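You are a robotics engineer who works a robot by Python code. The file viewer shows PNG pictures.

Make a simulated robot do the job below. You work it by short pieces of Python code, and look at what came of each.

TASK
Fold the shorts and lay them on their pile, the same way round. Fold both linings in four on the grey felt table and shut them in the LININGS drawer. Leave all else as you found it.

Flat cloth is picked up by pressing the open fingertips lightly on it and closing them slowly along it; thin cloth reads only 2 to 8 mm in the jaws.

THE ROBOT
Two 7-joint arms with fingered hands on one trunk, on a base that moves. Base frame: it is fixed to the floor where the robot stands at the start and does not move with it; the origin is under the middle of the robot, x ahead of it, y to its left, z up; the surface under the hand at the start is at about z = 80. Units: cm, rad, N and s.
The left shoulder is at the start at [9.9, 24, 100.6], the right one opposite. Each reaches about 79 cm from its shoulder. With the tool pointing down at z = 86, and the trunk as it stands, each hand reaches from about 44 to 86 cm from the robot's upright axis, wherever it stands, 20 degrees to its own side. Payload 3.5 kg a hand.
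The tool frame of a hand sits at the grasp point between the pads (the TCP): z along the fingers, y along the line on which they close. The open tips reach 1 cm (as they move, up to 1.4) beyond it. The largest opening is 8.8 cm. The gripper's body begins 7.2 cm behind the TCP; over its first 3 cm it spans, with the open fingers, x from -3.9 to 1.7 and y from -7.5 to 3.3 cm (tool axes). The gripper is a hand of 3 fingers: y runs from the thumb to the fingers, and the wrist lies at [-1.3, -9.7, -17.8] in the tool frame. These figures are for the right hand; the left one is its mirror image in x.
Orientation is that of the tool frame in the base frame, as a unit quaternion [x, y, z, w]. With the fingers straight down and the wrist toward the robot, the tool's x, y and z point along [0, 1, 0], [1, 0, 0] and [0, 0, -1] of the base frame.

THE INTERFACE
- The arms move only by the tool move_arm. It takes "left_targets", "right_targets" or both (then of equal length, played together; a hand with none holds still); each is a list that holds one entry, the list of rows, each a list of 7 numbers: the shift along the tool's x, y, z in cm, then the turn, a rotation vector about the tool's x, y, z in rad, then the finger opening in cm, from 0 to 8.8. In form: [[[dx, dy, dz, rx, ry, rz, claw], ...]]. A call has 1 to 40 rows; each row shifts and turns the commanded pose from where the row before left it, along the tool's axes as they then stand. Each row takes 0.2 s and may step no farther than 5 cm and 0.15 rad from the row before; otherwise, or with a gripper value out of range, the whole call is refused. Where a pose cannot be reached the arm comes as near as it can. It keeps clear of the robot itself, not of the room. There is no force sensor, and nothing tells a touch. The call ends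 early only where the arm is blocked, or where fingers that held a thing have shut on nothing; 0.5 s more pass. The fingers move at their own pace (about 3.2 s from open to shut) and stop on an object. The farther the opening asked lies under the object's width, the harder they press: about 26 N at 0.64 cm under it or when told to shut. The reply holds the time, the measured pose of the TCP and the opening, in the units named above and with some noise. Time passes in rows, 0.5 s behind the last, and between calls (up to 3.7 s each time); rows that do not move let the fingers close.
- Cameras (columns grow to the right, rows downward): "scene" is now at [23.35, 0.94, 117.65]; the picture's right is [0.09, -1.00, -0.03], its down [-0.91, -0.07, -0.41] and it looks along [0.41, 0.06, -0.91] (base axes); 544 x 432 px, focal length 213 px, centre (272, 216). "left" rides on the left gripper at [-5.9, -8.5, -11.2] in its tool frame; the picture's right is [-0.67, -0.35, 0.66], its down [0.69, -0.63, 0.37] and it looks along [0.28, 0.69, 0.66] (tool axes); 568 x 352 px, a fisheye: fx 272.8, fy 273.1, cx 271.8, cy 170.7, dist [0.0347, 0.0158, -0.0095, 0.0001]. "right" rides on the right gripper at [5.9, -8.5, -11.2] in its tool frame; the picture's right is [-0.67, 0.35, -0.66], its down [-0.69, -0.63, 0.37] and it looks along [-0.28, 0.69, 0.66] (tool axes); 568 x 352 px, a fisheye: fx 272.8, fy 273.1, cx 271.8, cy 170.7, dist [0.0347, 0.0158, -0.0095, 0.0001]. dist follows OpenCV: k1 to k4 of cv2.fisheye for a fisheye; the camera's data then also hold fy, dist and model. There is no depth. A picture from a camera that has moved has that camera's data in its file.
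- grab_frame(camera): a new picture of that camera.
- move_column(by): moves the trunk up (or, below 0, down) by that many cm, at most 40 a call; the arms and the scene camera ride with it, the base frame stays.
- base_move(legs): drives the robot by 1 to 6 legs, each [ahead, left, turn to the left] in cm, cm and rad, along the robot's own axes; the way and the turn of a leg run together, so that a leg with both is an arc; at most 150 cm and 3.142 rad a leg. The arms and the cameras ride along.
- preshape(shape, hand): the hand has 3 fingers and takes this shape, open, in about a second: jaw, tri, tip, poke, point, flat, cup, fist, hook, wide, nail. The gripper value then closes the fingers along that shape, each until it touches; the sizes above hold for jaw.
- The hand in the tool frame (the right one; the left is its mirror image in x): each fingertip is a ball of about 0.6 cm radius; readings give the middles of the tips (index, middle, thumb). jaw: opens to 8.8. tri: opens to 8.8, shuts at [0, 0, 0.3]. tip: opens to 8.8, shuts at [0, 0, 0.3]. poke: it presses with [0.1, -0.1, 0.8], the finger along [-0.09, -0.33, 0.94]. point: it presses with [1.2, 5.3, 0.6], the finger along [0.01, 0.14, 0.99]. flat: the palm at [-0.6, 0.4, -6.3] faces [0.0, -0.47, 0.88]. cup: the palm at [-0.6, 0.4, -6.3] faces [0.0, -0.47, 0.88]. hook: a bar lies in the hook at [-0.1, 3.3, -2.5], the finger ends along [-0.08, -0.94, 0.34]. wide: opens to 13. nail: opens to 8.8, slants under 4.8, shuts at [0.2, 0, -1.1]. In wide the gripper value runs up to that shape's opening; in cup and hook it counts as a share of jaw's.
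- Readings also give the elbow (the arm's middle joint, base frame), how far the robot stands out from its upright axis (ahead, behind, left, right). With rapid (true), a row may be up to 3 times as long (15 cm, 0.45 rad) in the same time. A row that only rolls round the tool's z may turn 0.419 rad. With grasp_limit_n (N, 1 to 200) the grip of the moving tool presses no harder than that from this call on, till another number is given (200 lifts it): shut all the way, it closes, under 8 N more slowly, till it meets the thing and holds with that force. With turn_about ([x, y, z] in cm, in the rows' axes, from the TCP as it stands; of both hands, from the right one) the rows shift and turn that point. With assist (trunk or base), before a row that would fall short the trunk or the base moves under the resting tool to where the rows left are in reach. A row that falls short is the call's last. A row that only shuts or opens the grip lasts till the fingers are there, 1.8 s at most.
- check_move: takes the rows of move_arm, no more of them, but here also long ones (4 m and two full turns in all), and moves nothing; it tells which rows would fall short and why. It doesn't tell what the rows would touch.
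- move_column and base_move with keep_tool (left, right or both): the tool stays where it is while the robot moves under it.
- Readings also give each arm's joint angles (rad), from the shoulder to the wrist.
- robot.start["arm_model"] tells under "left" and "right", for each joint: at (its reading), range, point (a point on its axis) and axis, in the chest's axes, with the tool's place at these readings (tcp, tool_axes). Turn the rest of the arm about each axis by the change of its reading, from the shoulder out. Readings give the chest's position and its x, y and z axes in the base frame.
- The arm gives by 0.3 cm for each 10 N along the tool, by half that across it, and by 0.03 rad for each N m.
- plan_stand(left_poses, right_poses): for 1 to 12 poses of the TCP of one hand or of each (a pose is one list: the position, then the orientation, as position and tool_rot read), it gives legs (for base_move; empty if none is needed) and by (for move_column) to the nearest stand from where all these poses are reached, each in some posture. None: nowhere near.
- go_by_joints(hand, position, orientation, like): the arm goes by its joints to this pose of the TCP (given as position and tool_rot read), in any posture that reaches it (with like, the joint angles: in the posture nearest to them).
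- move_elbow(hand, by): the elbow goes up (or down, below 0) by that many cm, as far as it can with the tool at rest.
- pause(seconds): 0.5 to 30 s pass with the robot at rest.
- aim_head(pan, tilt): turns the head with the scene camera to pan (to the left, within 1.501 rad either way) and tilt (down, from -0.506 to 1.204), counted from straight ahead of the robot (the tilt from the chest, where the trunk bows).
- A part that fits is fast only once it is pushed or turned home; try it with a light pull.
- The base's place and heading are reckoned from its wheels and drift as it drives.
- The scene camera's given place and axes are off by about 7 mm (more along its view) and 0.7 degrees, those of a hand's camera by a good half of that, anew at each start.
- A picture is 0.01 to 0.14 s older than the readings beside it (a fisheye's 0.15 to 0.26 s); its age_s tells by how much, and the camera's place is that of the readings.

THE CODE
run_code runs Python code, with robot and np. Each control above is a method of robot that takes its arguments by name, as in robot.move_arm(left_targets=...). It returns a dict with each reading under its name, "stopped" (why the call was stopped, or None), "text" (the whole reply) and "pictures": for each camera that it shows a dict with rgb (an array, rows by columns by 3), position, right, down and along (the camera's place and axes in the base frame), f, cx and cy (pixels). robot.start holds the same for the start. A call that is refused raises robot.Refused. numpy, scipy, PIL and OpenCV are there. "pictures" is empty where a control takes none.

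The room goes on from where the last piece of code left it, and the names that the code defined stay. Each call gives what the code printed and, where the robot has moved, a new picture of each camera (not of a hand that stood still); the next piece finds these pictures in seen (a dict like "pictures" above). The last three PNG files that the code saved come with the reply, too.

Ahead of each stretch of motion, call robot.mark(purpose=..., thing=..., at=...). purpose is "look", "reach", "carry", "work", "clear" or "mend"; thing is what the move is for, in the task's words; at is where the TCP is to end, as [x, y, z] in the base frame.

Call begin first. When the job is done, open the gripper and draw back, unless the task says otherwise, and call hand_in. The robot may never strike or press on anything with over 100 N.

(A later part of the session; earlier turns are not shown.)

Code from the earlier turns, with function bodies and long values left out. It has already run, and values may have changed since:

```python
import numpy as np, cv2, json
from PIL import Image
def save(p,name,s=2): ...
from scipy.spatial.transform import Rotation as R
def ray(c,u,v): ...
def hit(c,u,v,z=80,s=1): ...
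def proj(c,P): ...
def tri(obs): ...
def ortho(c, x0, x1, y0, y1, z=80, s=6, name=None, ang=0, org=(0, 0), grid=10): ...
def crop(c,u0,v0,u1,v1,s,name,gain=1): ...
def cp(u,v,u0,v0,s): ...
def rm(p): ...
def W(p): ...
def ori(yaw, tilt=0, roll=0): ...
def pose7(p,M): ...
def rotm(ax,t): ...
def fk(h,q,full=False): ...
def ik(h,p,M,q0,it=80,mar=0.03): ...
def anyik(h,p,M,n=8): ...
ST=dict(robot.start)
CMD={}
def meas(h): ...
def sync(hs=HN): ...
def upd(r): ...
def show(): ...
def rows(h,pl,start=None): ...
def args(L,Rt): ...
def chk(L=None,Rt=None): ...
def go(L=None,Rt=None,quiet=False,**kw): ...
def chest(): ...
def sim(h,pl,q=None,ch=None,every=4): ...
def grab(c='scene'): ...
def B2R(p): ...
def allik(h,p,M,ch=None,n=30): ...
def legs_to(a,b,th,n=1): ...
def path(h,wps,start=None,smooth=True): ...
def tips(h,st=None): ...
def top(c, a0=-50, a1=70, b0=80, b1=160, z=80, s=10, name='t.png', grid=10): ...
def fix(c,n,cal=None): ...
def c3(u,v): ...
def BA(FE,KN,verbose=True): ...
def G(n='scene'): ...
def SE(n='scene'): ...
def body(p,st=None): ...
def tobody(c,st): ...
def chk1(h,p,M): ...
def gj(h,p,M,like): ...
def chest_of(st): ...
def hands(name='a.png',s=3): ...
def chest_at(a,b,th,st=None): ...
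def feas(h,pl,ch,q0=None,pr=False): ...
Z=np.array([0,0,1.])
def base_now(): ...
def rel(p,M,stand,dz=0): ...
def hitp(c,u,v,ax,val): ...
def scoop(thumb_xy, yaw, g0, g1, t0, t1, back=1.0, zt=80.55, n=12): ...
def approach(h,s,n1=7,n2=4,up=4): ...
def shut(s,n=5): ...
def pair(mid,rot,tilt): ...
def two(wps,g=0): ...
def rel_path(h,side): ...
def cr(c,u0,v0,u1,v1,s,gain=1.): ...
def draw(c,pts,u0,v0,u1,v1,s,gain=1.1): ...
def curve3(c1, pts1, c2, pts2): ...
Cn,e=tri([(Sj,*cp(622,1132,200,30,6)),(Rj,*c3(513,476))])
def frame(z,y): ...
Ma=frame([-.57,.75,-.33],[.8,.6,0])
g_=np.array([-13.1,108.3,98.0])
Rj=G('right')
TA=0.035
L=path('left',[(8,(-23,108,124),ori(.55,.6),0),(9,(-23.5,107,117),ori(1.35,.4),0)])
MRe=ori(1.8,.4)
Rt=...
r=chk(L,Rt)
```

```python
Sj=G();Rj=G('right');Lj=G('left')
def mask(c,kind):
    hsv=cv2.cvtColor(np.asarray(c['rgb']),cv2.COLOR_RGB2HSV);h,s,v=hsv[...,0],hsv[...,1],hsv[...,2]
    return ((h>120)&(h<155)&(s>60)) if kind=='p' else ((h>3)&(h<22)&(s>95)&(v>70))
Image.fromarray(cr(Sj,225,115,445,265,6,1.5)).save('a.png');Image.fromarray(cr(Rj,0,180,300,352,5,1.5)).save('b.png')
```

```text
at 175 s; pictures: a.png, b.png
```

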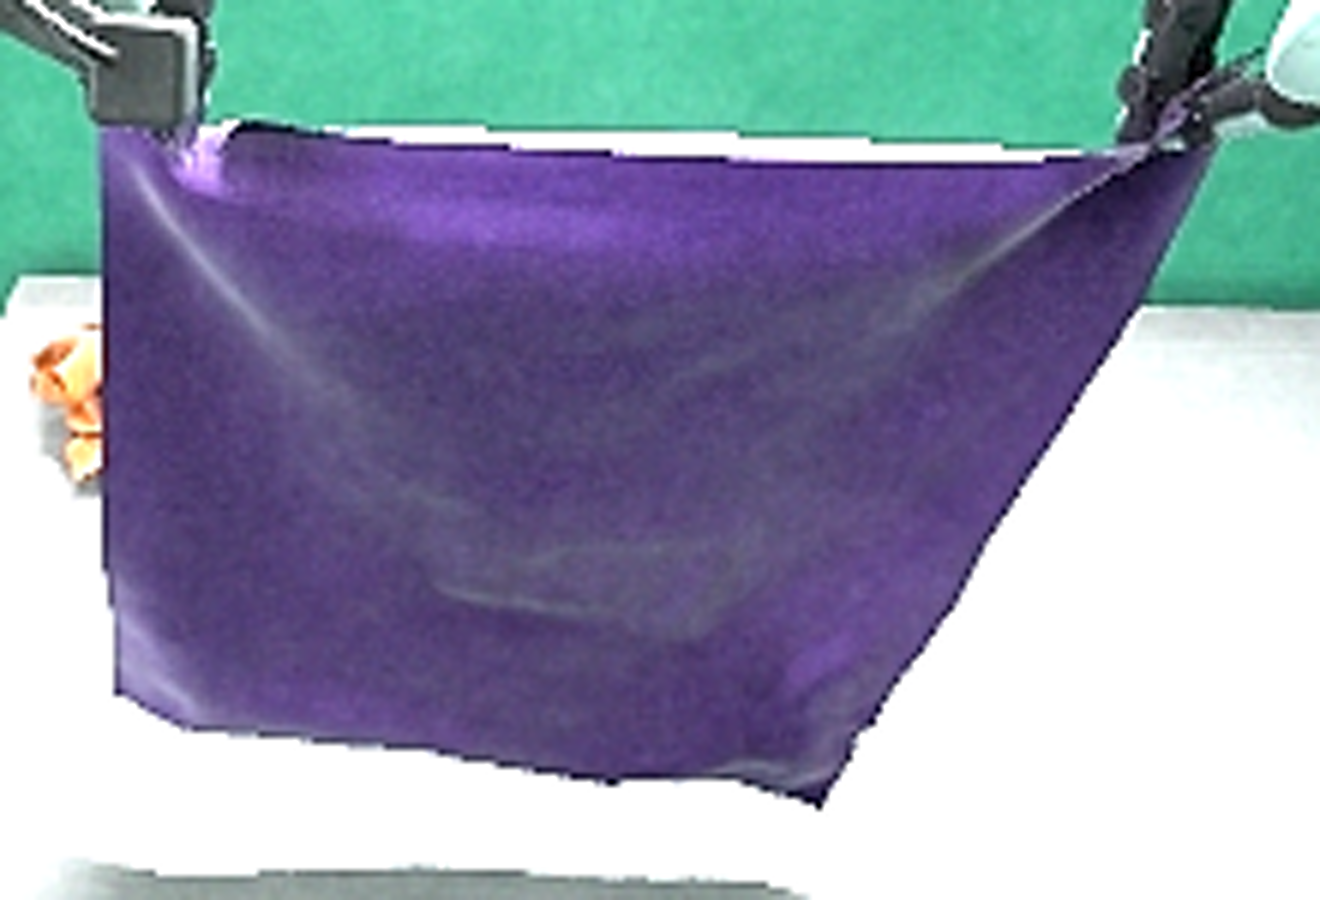

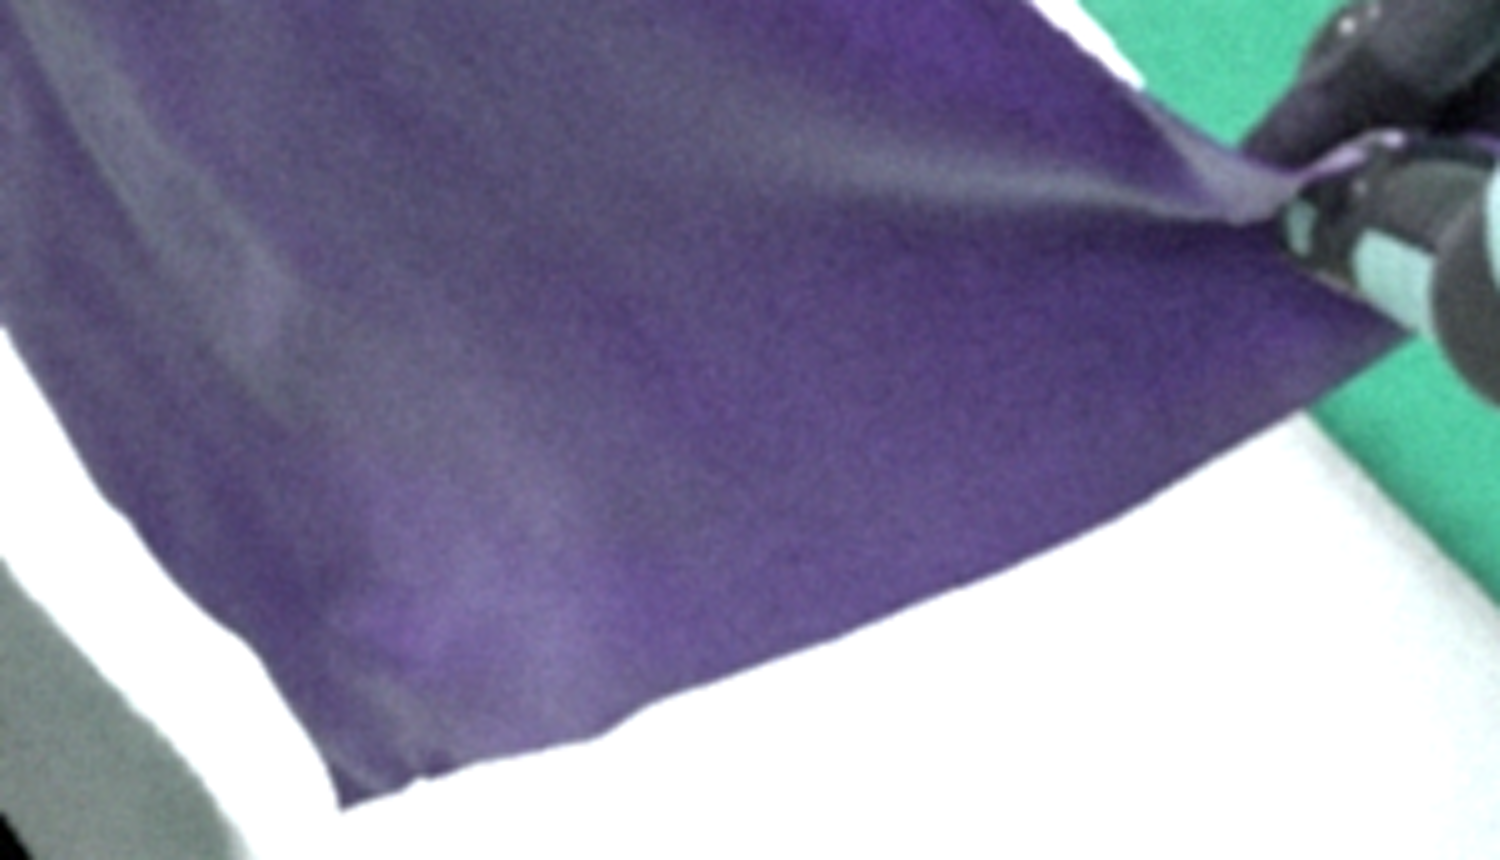

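```python
X,e=tri([(Sj,*cp(820,808,225,115,6)),(Rj,*cp(341,810,0,180,5))]);print(rm(X),e)
print(hitp(Sj,*cp(117,690,225,115,6),1,108.5),hitp(Sj,*cp(190,727,225,115,6),1,107.3),hitp(Sj,*cp(103,130,225,115,6),1,107),hitp(Sj,*cp(1215,145,225,115,6),1,108))
robot.mark(purpose="work",thing="purple lining",at=list(W([25,101,82])))
upd(robot.base_move(legs=legs_to(-2,53.3,1.573)));sync();show()
TV=np.array([-np.sin(TA),np.cos(TA),0]);TU=np.array([np.cos(TA),np.sin(TA),0])
def both(wps,mid_a,half,yl_=1.35,yr_=1.8,g=0):
    A=[(n,np.array([mid_a,b,z])-TU*half,ori(yl_+TA,t),g) for n,b,z,t in wps];B=[(n,np.array([mid_a,b,z])+TU*half,ori(yr_+TA,t),g) for n,b,z,t in wps]
    return path('left',A),path('right',B)
L,Rt=both([(7,98.5,114.5,.1),(3,99,112.3,.1),(4,105,109,.1),(5,114,102,.15),(4,120,97,.2)],9,14.9)
r=chk(L,Rt)
```

```text
[  5.  106.6  84.7] [array([1.1, 0.8]), array([-0.4, -2.6])]
[-28.8 108.5  87.4] [-25.  107.3  86.5] [-25.5 107.  116.4] [  7.6 108.  116.6]
t 176.5 stopped None base [-2.2 53.9] 1.578 out [58.0, 26.0, 45.0, 52.0] trunk [-21.5, 23.9] chest [ -1.9  55.4 113.8]
left [-10.81 106.94 117.03] cmd [-10.81 106.94 117.03] z [ 0.08  0.38 -0.92] y [0.2  0.9  0.39] gap 0.0 q [1.503, 0.902, -0.656, 2.059, 1.477, -1.95, 1.658] elb [-40.4  87.3 115.9]
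right [ 19.03 108.03 117.  ] cmd [ 19.03 108.03 117.  ] z [-0.09  0.38 -0.92] y [-0.21  0.89  0.39] gap 0.27 q [1.141, 1.018, -0.199, 2.063, 1.545, -1.906, 1.272] elb [ 42.2  82.8 109.8]
left_targets 23 maxstep 2.44 0.044
right_targets 23 maxstep 2.44 0.044
every row is in reach
left fingertips at the last pose, as now bent (base frame): [[40.7, 113.4, 96.8], [38.7, 113.3, 97.0], [40.0, 113.2, 97.3]]
right fingertips at the last pose, as now bent (base frame): [[67.1, 103.0, 96.9], [68.5, 103.2, 97.0], [67.7, 102.7, 97.2]]
at 177 s; pictures: scene, right, left
```

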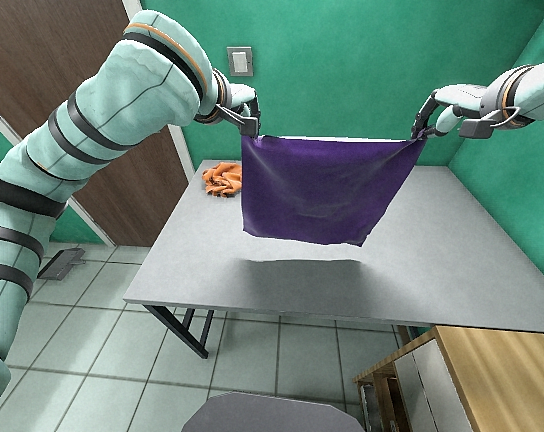

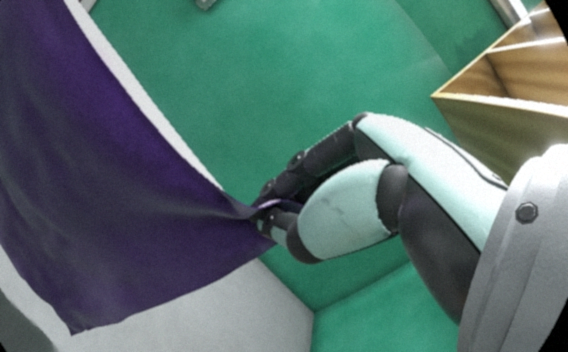

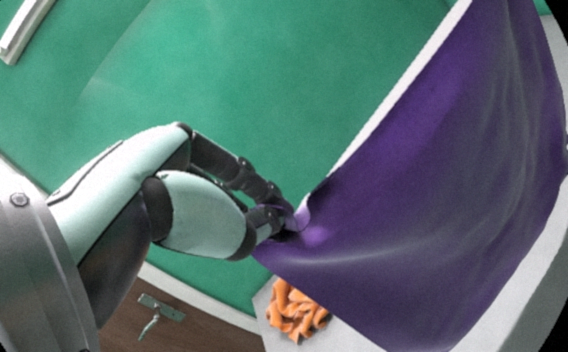

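```python
L,Rt=both([(7,97.5,114,.1),(2,98,112.3,.1),(4,104,109.5,.1),(5,114,101,.15),(4,121,93.5,.2)],9.5,14.9)
L=[(p-Z*2*min(1,(i+1)/6),M,g) for i,(p,M,g) in enumerate(L)]
r=chk(L,Rt)
if 'every row' in r['text']:
    go(L,Rt);Sj=G();save(Sj,'a.png',2);top(Sj,-20,40,88,135,z=80.2,s=18,name='b.png',grid=5)
```

```text
left_targets 22 maxstep 3.21 0.044
right_targets 22 maxstep 3.21 0.044
every row is in reach
left fingertips at the last pose, as now bent (base frame): [[41.5, 114.1, 91.3], [39.6, 114.0, 91.5], [40.8, 114.0, 91.8]]
right fingertips at the last pose, as now bent (base frame): [[67.9, 103.7, 93.4], [69.3, 104.0, 93.5], [68.5, 103.4, 93.7]]
t 183.1 stopped None base [-2.2 53.9] 1.578 out [72.0, 26.0, 36.0, 46.0] trunk [-21.5, 23.9] chest [ -1.9  55.4 113.8]
left [ -5.35 120.52  91.49] cmd [ -5.39 120.48  91.5 ] z [ 0.03  0.19 -0.98] y [0.18 0.96 0.19] gap 0.0 q [1.295, 0.485, -0.935, 1.311, 0.911, -1.309, 1.25] elb [-30.9  89.  104.8]
right [ 24.25 121.47  93.56] cmd [ 24.39 121.52  93.5 ] z [-0.05  0.19 -0.98] y [-0.26  0.94  0.2 ] gap 0.23 q [0.916, 0.686, -0.23, 1.391, 1.134, -1.36, 0.473] elb [36.3 82.9 99.3]
at 183 s; pictures: scene, right, left, a.png, b.png
```

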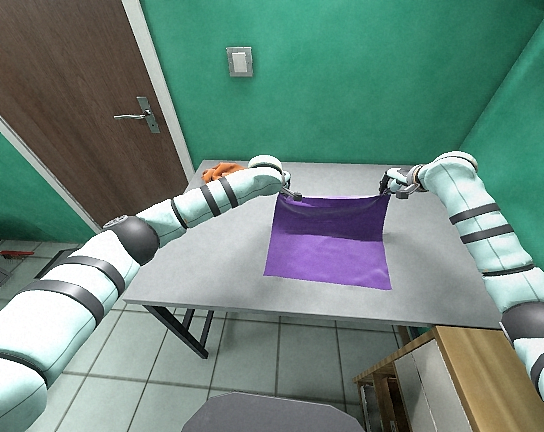

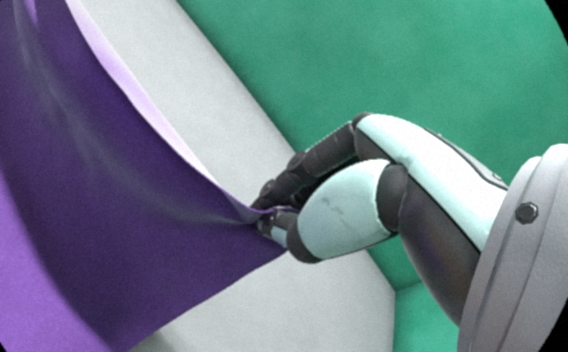

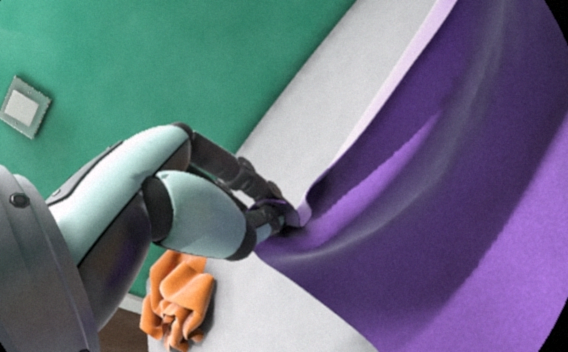

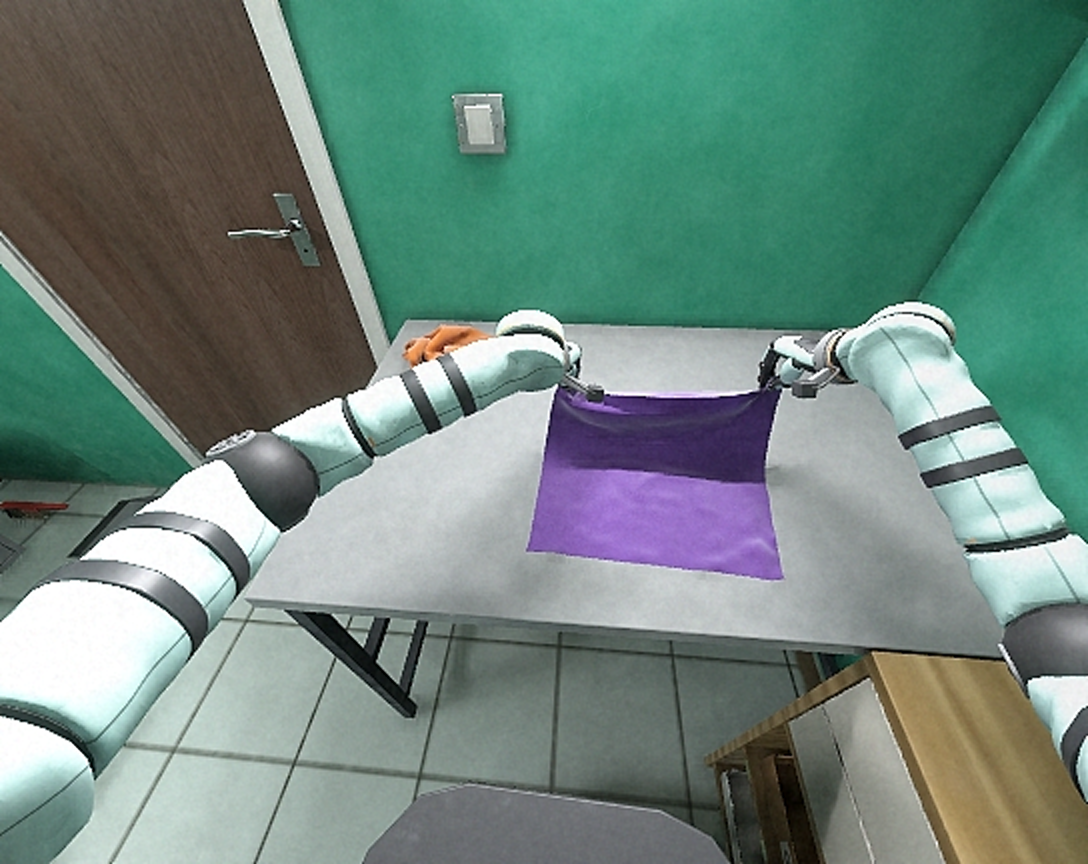

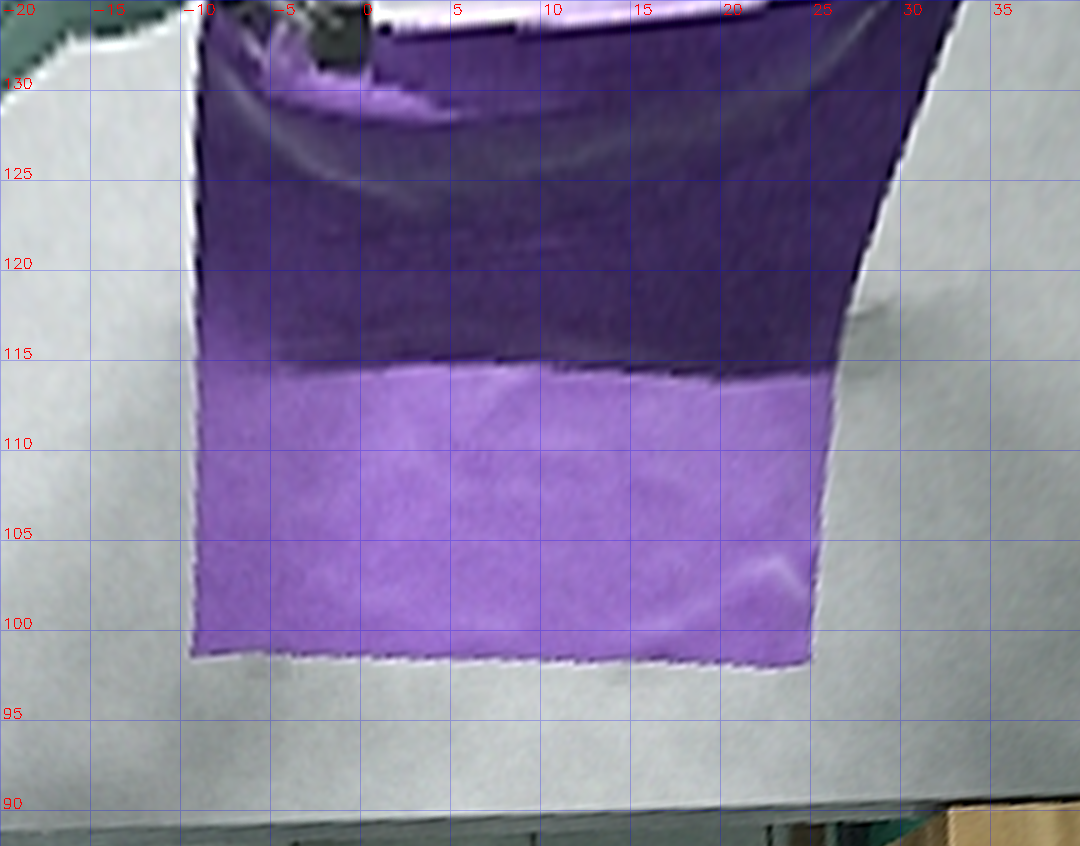

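```python
def fold_back(endL,endR,ylw=1.35,yrw=1.8,apex=94.5):
    out=[]
    for h,e,yw in (('left',endL,ylw),('right',endR,yrw)):
        p=CMD[h][0];e=np.array(e,float);f=lambda k,z:np.array([*(p+(e-p)*k)[:2],z])
        out.append(path(h,[(4,f(.3,p[2]+.8),ori(yw,.3),0),(5,f(.72,89),ori(yw,.55),0),(5,e,ori(yw,.75),0)]))
    return out
L,Rt=fold_back((-6.6,101.3,82),(23.2,100,82))
r=chk(L,Rt)
if 'every row' in r['text']:
    go(L,Rt);Sj=G();top(Sj,-20,40,88,128,z=80.4,s=18,name='b.png',grid=5);hands('a.png')
```

```text
left_targets 14 maxstep 2.19 0.05
right_targets 14 maxstep 2.33 0.05
every row is in reach
left fingertips at the last pose, as now bent (base frame): [[33.1, 96.7, 82.3], [31.2, 96.8, 81.9], [32.3, 96.5, 82.5]]
right fingertips at the last pose, as now bent (base frame): [[58.7, 84.3, 82.1], [60.1, 84.4, 82.4], [59.3, 83.8, 82.2]]
t 187.0 stopped None base [-2.2 53.9] 1.578 out [50.0, 26.0, 44.0, 45.0] trunk [-21.5, 23.9] chest [ -1.9  55.2 113.8]
left [ -6.61 101.36  82.04] cmd [ -6.6 101.3  82. ] z [ 0.15  0.66 -0.73] y [0.17 0.71 0.68] gap 0.0 q [0.667, 0.641, -1.21, 2.011, -0.318, -1.377, 1.909] elb [-39.8  75.8  91.7]
right [23.07 99.98 82.1 ] cmd [ 23.2 100.   82. ] z [-0.15  0.66 -0.73] y [-0.17  0.71  0.68] gap 0.13 q [-0.134, 0.496, -0.113, 2.108, 0.314, -0.387, 0.332] elb [36.1 53.7 87.1]
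at 187 s; pictures: scene, right, left, b.png, a.png
```

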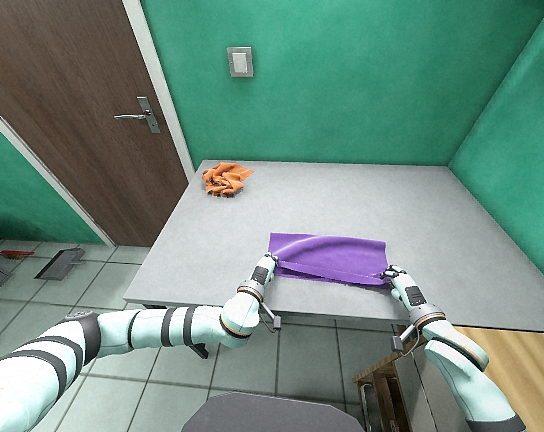

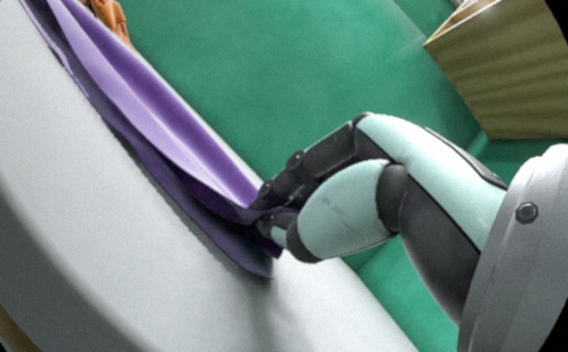

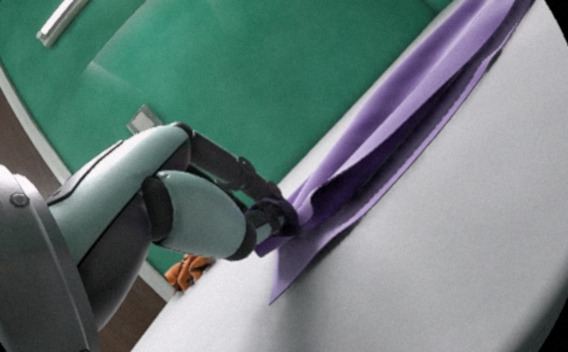

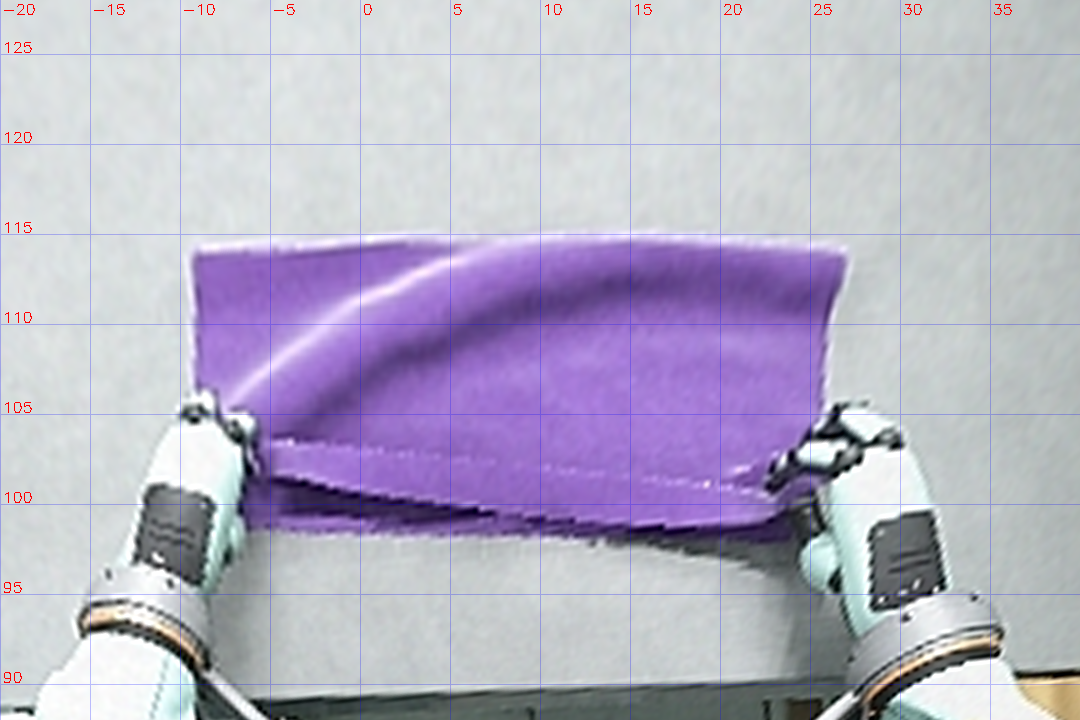

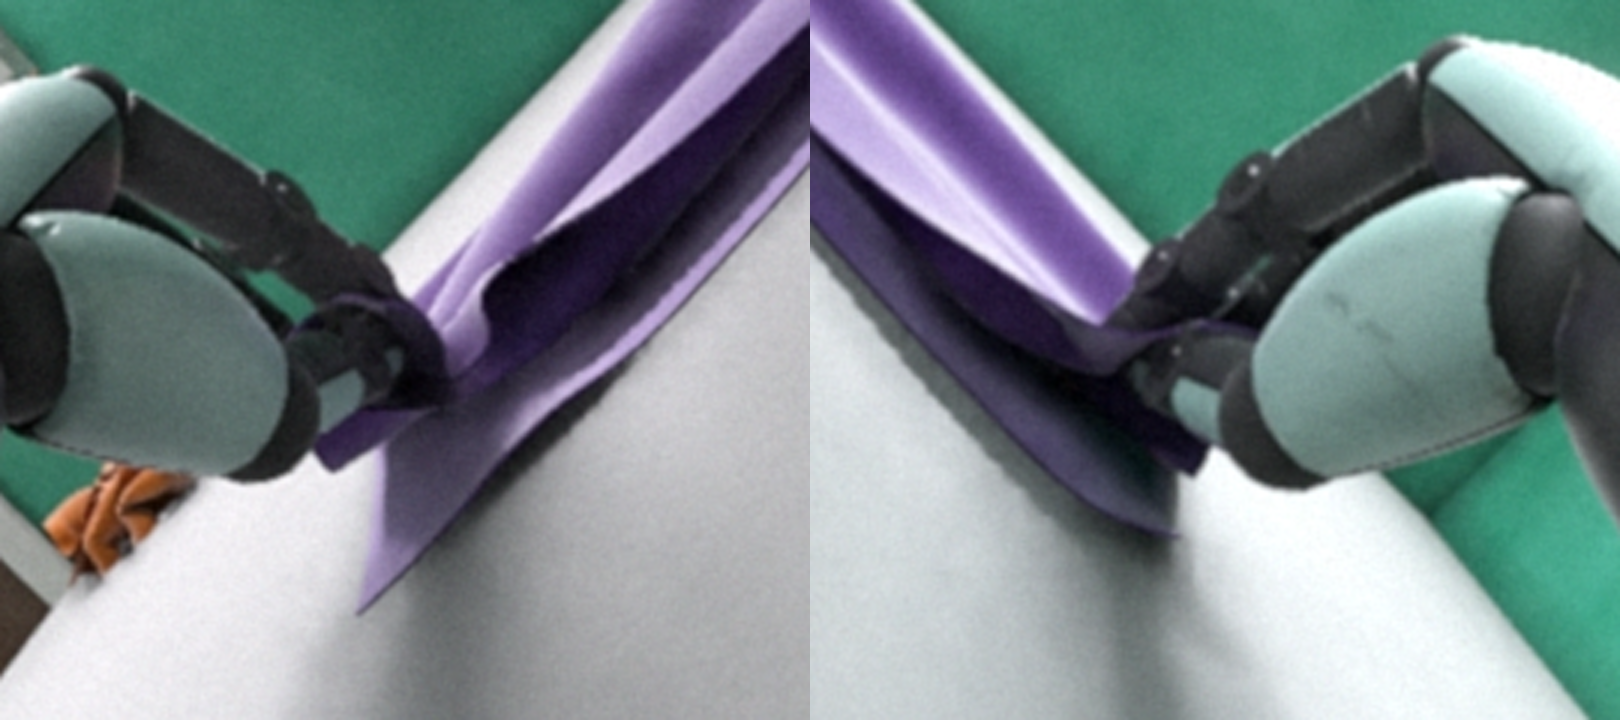

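```python
show()
C,A=chest();print(np.round(fk('right',ST['right_joint angles'],True)[2]@A.T+C,1))
robot.mark(purpose="mend",thing="shorts",at=ST['right_position'])
upd(robot.move_elbow(hand='right',by=14));show()
```

```text
t 187.0 stopped None base [-2.2 53.9] 1.578 out [50.0, 26.0, 44.0, 45.0] trunk [-21.5, 23.9] chest [ -1.9  55.2 113.8]
left [ -6.61 101.36  82.04] cmd [ -6.6 101.3  82. ] z [ 0.15  0.66 -0.73] y [0.17 0.71 0.68] gap 0.0 q [0.667, 0.641, -1.21, 2.011, -0.318, -1.377, 1.909] elb [-39.8  75.8  91.7]
right [23.07 99.98 82.1 ] cmd [ 23.2 100.   82. ] z [-0.15  0.66 -0.73] y [-0.17  0.71  0.68] gap 0.13 q [-0.134, 0.496, -0.113, 2.108, 0.314, -0.387, 0.332] elb [36.1 53.7 87.1]
[[ 15.5  58.9 113.2]
 [ 22.2  58.7 113.3]
 [ 26.5  56.3 105.7]
 [ 36.3  53.6  87. ]
 [ 34.6  63.   85.8]
 [ 28.8  81.3  88.7]
 [ 27.5  86.6  87.8]]
t 188.8 stopped None base [-2.2 53.9] 1.578 out [50.0, 26.0, 44.0, 58.0] trunk [-21.5, 23.9] chest [ -1.9  55.2 113.9]
left [ -6.58 101.33  82.03] cmd [ -6.6 101.3  82. ] z [ 0.15  0.66 -0.73] y [0.17 0.71 0.68] gap 0.0 q [0.665, 0.639, -1.211, 2.007, -0.321, -1.377, 1.911] elb [-39.8  75.7  91.8]
right [23.08 99.94 82.12] cmd [ 23.2 100.   82. ] z [-0.15  0.66 -0.73] y [-0.17  0.71  0.68] gap 0.13 q [0.284, 1.216, -0.895, 2.129, -0.674, -0.881, 2.168] elb [ 49.1  65.4 101.1]
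at 189 s; pictures: scene
```

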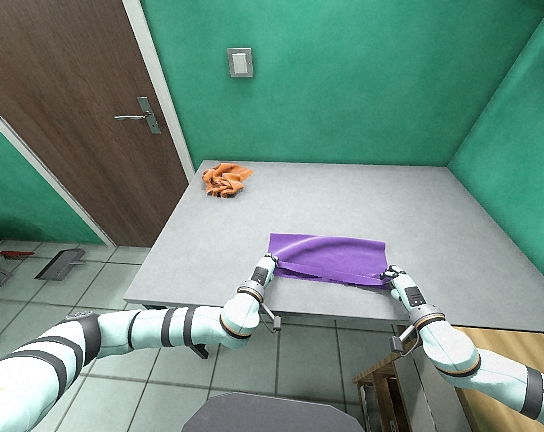

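```python
show()
robot.mark(purpose="clear",thing="purple lining",at=list(W([30,102,93])))
L=path('left',[(3,(-6.7,99.9,81.9),ori(1.35,.7),0),(5,(-6.9,99.6,82.3),ori(1.35,.7),3.2),(3,(-8,96.3,83.6),ori(1.35,.6),3.5),(6,(-17,99,94),ori(1.2,.2),5)])
Rt=path('right',[(3,(23.2,99.4,81.9),ori(1.8,.7),0),(5,(23.4,99.2,82.3),ori(1.8,.7),3.2),(3,(24.5,96.3,83.6),ori(1.8,.6),3.5),(6,(29,102,93),ori(2.3,.2),5)])
r=chk(L,Rt);sim('right',Rt,every=2)
```

```text
t 188.8 stopped None base [-2.2 53.9] 1.578 out [50.0, 26.0, 44.0, 58.0] trunk [-21.5, 23.9] chest [ -1.9  55.2 113.9]
left [ -6.58 101.33  82.03] cmd [ -6.6 101.3  82. ] z [ 0.15  0.66 -0.73] y [0.17 0.71 0.68] gap 0.0 q [0.665, 0.639, -1.211, 2.007, -0.321, -1.377, 1.911] elb [-39.8  75.7  91.8]
right [23.08 99.94 82.12] cmd [ 23.2 100.   82. ] z [-0.15  0.66 -0.73] y [-0.17  0.71  0.68] gap 0.13 q [0.284, 1.216, -0.895, 2.129, -0.674, -0.881, 2.168] elb [ 49.1  65.4 101.1]
left_targets 17 maxstep 3.04 0.071
right_targets 17 maxstep 2.56 0.106
every row is in reach
left fingertips at the last pose, as now bent (base frame): [[22.7, 98.4, 93.8], [20.8, 98.7, 94.0], [22.0, 98.4, 94.3]]
right fingertips at the last pose, as now bent (base frame): [[64.6, 83.6, 92.9], [66.1, 84.5, 92.9], [65.4, 83.7, 93.1]]
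right 1 [23.2 99.6 81.9] [ 0.3   1.23 -0.91  2.14 -0.62 -0.88  2.13] err 0.0 elb [ 49.  66. 101.]
right 3 [23.2 99.3 81.9] [ 0.31  1.24 -0.91  2.15 -0.58 -0.88  2.11] err 0.0 elb [ 49.  66. 102.]
right 5 [23.3 99.3 82.1] [ 0.3   1.24 -0.91  2.15 -0.58 -0.88  2.11] err 0.0 elb [ 49.  66. 102.]
right 7 [23.4 99.2 82.3] [ 0.3   1.25 -0.91  2.16 -0.58 -0.88  2.12] err 0.0 elb [ 50.  65. 102.]
right 9 [24. 97. 83.] [ 0.28  1.34 -0.91  2.26 -0.47 -0.91  2.08] err 0.0 elb [ 51.  65. 104.]
right 11 [25.1 96.7 84.7] [ 0.36  1.5  -0.92  2.3  -0.34 -0.76  2.01] err 0.01 elb [ 52.  65. 109.]
right 13 [27.  98.8 88.4] [ 0.66  1.68 -1.05  2.24 -0.05 -0.38  1.71] err 0.01 elb [ 52.  67. 116.]
right 15 [ 28.6 101.3  92.1] [ 1.98  1.67 -2.35  2.07  0.78  0.01  0.82] err 0.01 elb [ 49.  71. 124.]
right 16 [ 29. 102.  93.] [ 2.17  1.59 -2.54  1.97 -0.08  0.18  1.63] err 0.02 elb [ 47.  72. 126.]
at 189 s; pictures: scene
```

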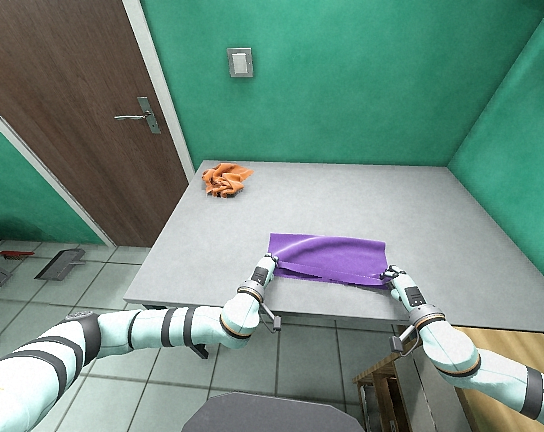

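```python
Rt=path('right',[(3,(23.2,99.4,81.9),ori(1.8,.7),0),(5,(23.4,99.2,82.3),ori(1.8,.7),3.2),(3,(24.5,96.3,83.6),ori(1.75,.6),3.5),(6,(27,102,92),ori(1.7,.2),5)])
r=chk(L,Rt);sim('right',Rt,every=6)
if 'every row' in r['text']:
    go(L,Rt);Sk=G();Rk=G('right');Lk=G('left');top(Sk,-20,40,88,128,z=80.4,s=18,name='b.png',grid=5)
    robot.mark(purpose="look",thing="shorts",at=ST['right_position'])
    upd(robot.aim_head(pan=-1.5,tilt=0.8));Sl=G();save(Sl,'a.png',3)
```

```text
left_targets 17 maxstep 3.04 0.071
right_targets 17 maxstep 2.26 0.067
every row is in reach
left fingertips at the last pose, as now bent (base frame): [[22.7, 98.4, 93.8], [20.8, 98.7, 94.0], [22.0, 98.4, 94.3]]
right fingertips at the last pose, as now bent (base frame): [[62.9, 84.7, 91.9], [64.6, 84.6, 92.0], [63.6, 84.3, 92.1]]
right 5 [23.3 99.3 82.1] [ 0.3   1.24 -0.91  2.15 -0.58 -0.88  2.11] err 0.0 elb [ 49.  66. 102.]
right 11 [24.9 96.7 84.6] [ 0.34  1.42 -0.89  2.34 -0.18 -0.99  1.99] err 0.01 elb [ 51.  66. 107.]
right 16 [ 27. 102.  92.] [ 0.89  1.57 -0.97  2.25  0.89 -0.98  1.49] err 0.01 elb [ 50.  71. 115.]
t 194.1 stopped None base [-2.2 53.9] 1.578 out [54.0, 26.0, 54.0, 60.0] trunk [-21.5, 23.9] chest [ -2.   55.3 113.8]
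left [-16.96  99.09  93.98] cmd [-17.  99.  94.] z [ 0.07  0.19 -0.98] y [0.35 0.91 0.2 ] gap 4.92 q [0.925, 1.168, -0.817, 2.386, 1.058, -1.435, 1.464] elb [-49.8  77.5 106.9]
right [ 26.87 102.02  92.07] cmd [ 27. 102.  92.] z [-0.03  0.2  -0.98] y [-0.13  0.97  0.2 ] gap 4.9 q [0.873, 1.588, -0.946, 2.271, 0.902, -0.979, 1.482] elb [ 50.4  70.4 115.4]
at 196 s; pictures: scene, right, left, b.png, a.png
```

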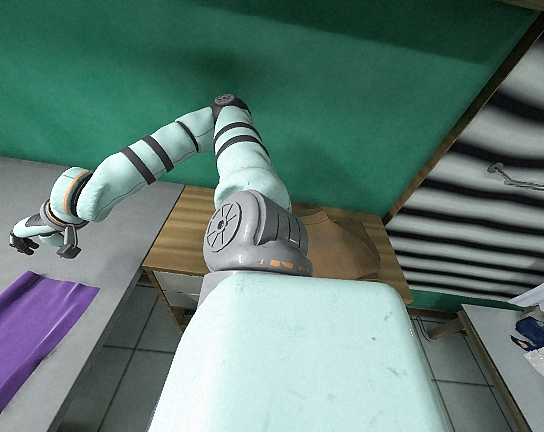

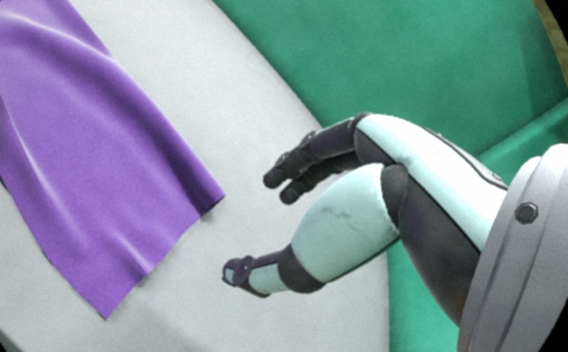

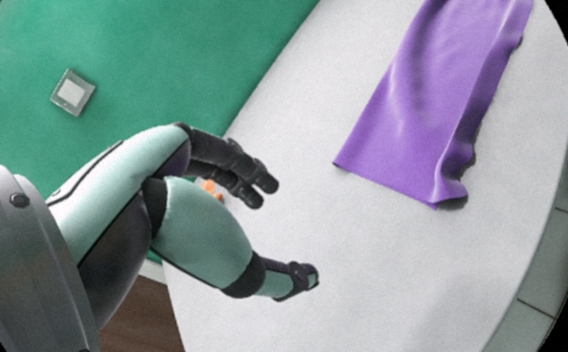

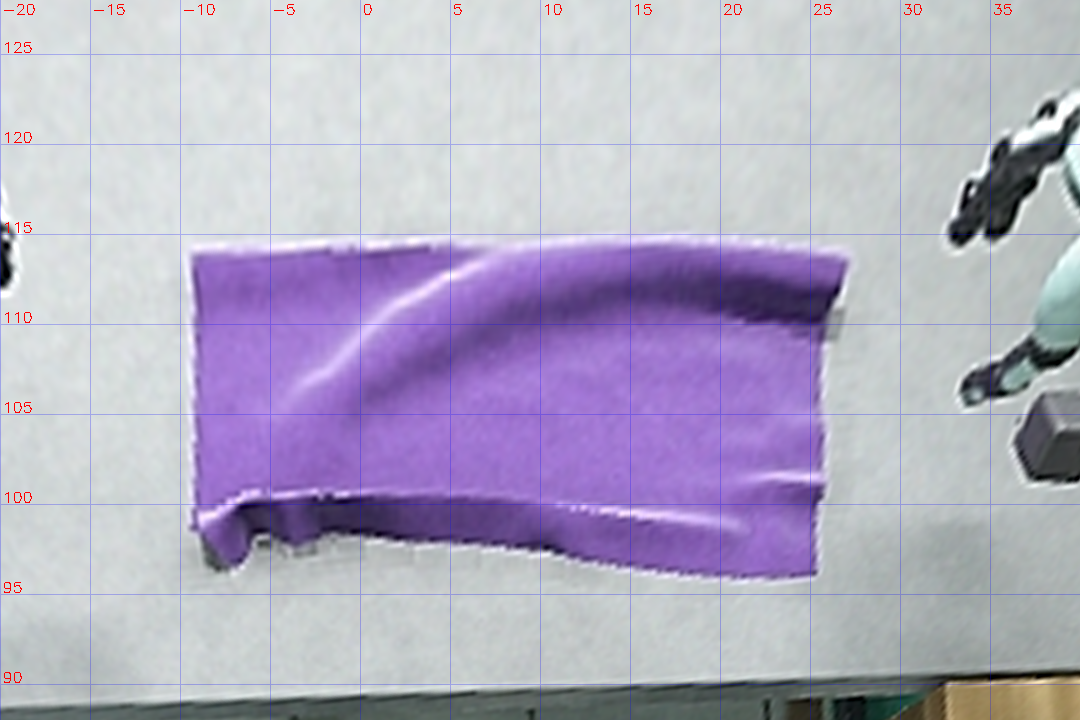

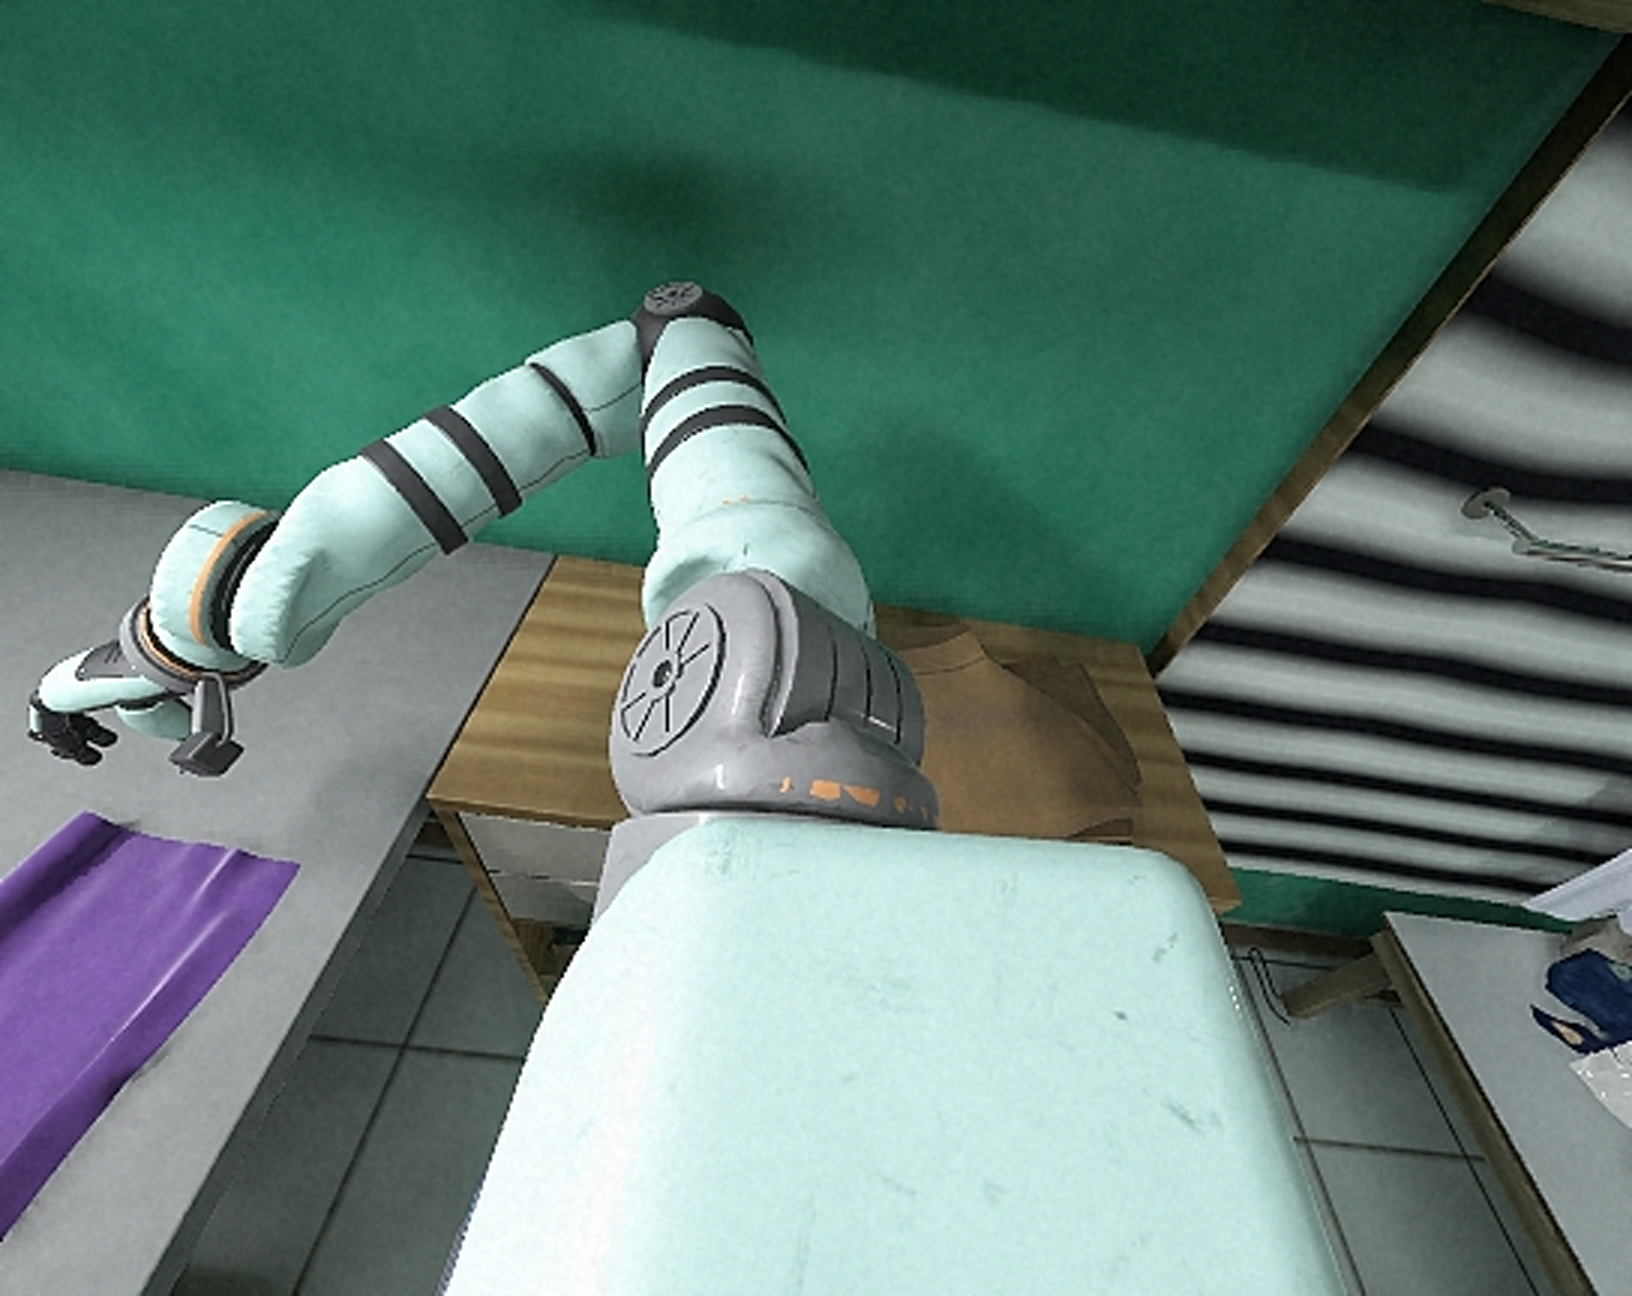

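```python
robot.mark(purpose="reach",thing="purple lining",at=list(W([24,101,85])))
upd(robot.aim_head(pan=0.0,tilt=0.75))
upd(robot.base_move(legs=legs_to(1,61,1.42)));sync();show()
L=path('left',[(8,(8,111,91),ori(.6,.1),4.5),(6,(23.5,111,86),ori(0,-.05),4.2)])
Rt=path('right',[(8,(29,102,90),ori(2.5,.1),4.5),(6,(24.3,100.8,86),ori(np.pi,.05),4.2)])
r=chk(L,Rt);sim('right',Rt);sim('left',L)
```

```text
t 199.8 stopped None base [ 0.9 60.7] 1.423 out [54.0, 26.0, 54.0, 60.0] trunk [-21.5, 23.9] chest [  1.6  62.4 113.8]
left [ -6.51 107.86  93.99] cmd [ -6.51 107.86  93.99] z [ 0.1   0.17 -0.98] y [0.49 0.85 0.2 ] gap 4.92 q [0.923, 1.171, -0.815, 2.391, 1.058, -1.436, 1.468] elb [-42.4  91.7 106.9]
right [ 37.3  104.04  92.07] cmd [ 37.3  104.04  92.07] z [ 0.    0.2  -0.98] y [0.02 0.98 0.2 ] gap 4.9 q [0.871, 1.592, -0.946, 2.274, 0.901, -0.979, 1.484] elb [ 55.6  69.1 115.4]
left_targets 14 maxstep 3.43 0.103
right_targets 14 maxstep 1.32 0.119
every row is in reach
left fingertips at the last pose, as now bent (base frame): [[66.2, 92.4, 85.6], [66.7, 93.7, 85.5], [60.6, 95.2, 85.9]]
right fingertips at the last pose, as now bent (base frame): [[57.5, 84.9, 85.8], [58.0, 86.3, 85.7], [63.4, 83.0, 85.5]]
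right 3 [ 33.6 103.1  91.4] [ 0.99  1.59 -1.08  2.18  1.26 -0.62  0.68] err 0.01 elb [ 56.  70. 116.]
right 7 [ 29. 102.  90.] [ 1.09  1.47 -1.15  2.06  1.91 -0.68 -0.2 ] err 0.02 elb [ 55.  74. 114.]
right 11 [ 25.2 101.   87. ] [ 1.09  1.27 -1.14  1.92  2.19 -0.95 -0.62] err 0.0 elb [ 53.  78. 111.]
right 13 [ 24.3 100.8  86. ] [ 1.11  1.18 -1.15  1.84  2.3  -1.12 -0.78] err 0.0 elb [ 52.  80. 109.]
left 3 [ -0.9 109.7  93. ] [ 1.04  1.01 -0.89  2.17  1.16 -1.31  1.15] err 0.0 elb [-38.  95. 106.]
left 7 [  8. 111.  91.] [ 1.18  0.74 -0.99  1.87  1.26 -1.23  0.86] err 0.0 elb [-30.  99. 105.]
left 11 [ 19.9 111.   87.2] [ 1.35  0.33 -1.08  1.29  1.55 -1.15  0.22] err 0.0 elb [-17. 100. 105.]
left 13 [ 23.5 111.   86. ] [ 1.42  0.14 -1.04  0.94  1.74 -1.22 -0.15] err 0.0 elb [-10.  98. 105.]
at 200 s; pictures: scene, right, left
```

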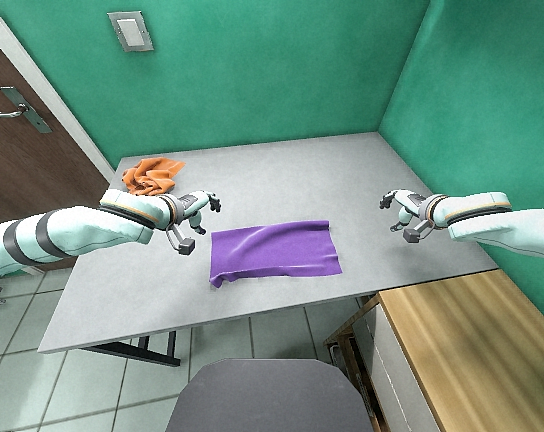

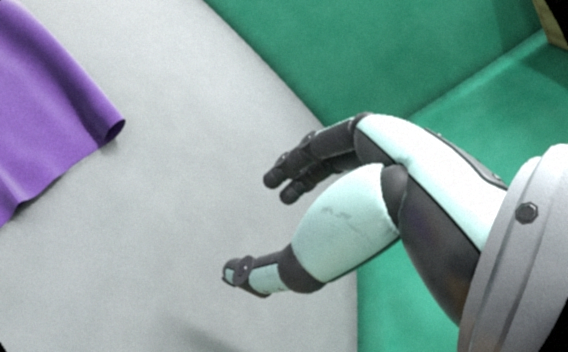

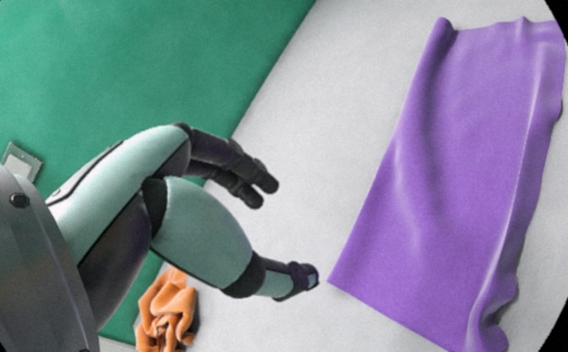

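```python
Sm=G();Rm=G('right')
top(Sm,-15,35,90,120,z=80.4,s=24,name='b.png',grid=5)
go(L,Rt);Rn_=G('right');Ln_=G('left')
Image.fromarray(np.hstack([top(c,17,33,93,118,z=80.3,s=30,name=None,grid=2) for c in (Sm,Rn_,Ln_)])).save('a.png')
```

```text
t 203.8 stopped None base [ 0.9 60.7] 1.423 out [59.0, 26.0, 30.0, 54.0] trunk [-21.5, 23.9] chest [  1.7  62.4 113.8]
left [ 23.43 111.08  86.03] cmd [ 23.5 111.   86. ] z [-0.05  0.   -1.  ] y [ 1.    0.   -0.05] gap 4.29 q [1.415, 0.147, -1.033, 0.972, 1.723, -1.227, -0.124] elb [-10.9  98.6 105.2]
right [ 24.28 100.8   85.9 ] cmd [ 24.3 100.8  86. ] z [-0.05  0.   -1.  ] y [-1.    0.    0.05] gap 4.26 q [1.094, 1.192, -1.131, 1.854, 2.286, -1.119, -0.768] elb [ 51.7  79.3 109.5]
at 204 s; pictures: scene, right, left, b.png, a.png
```

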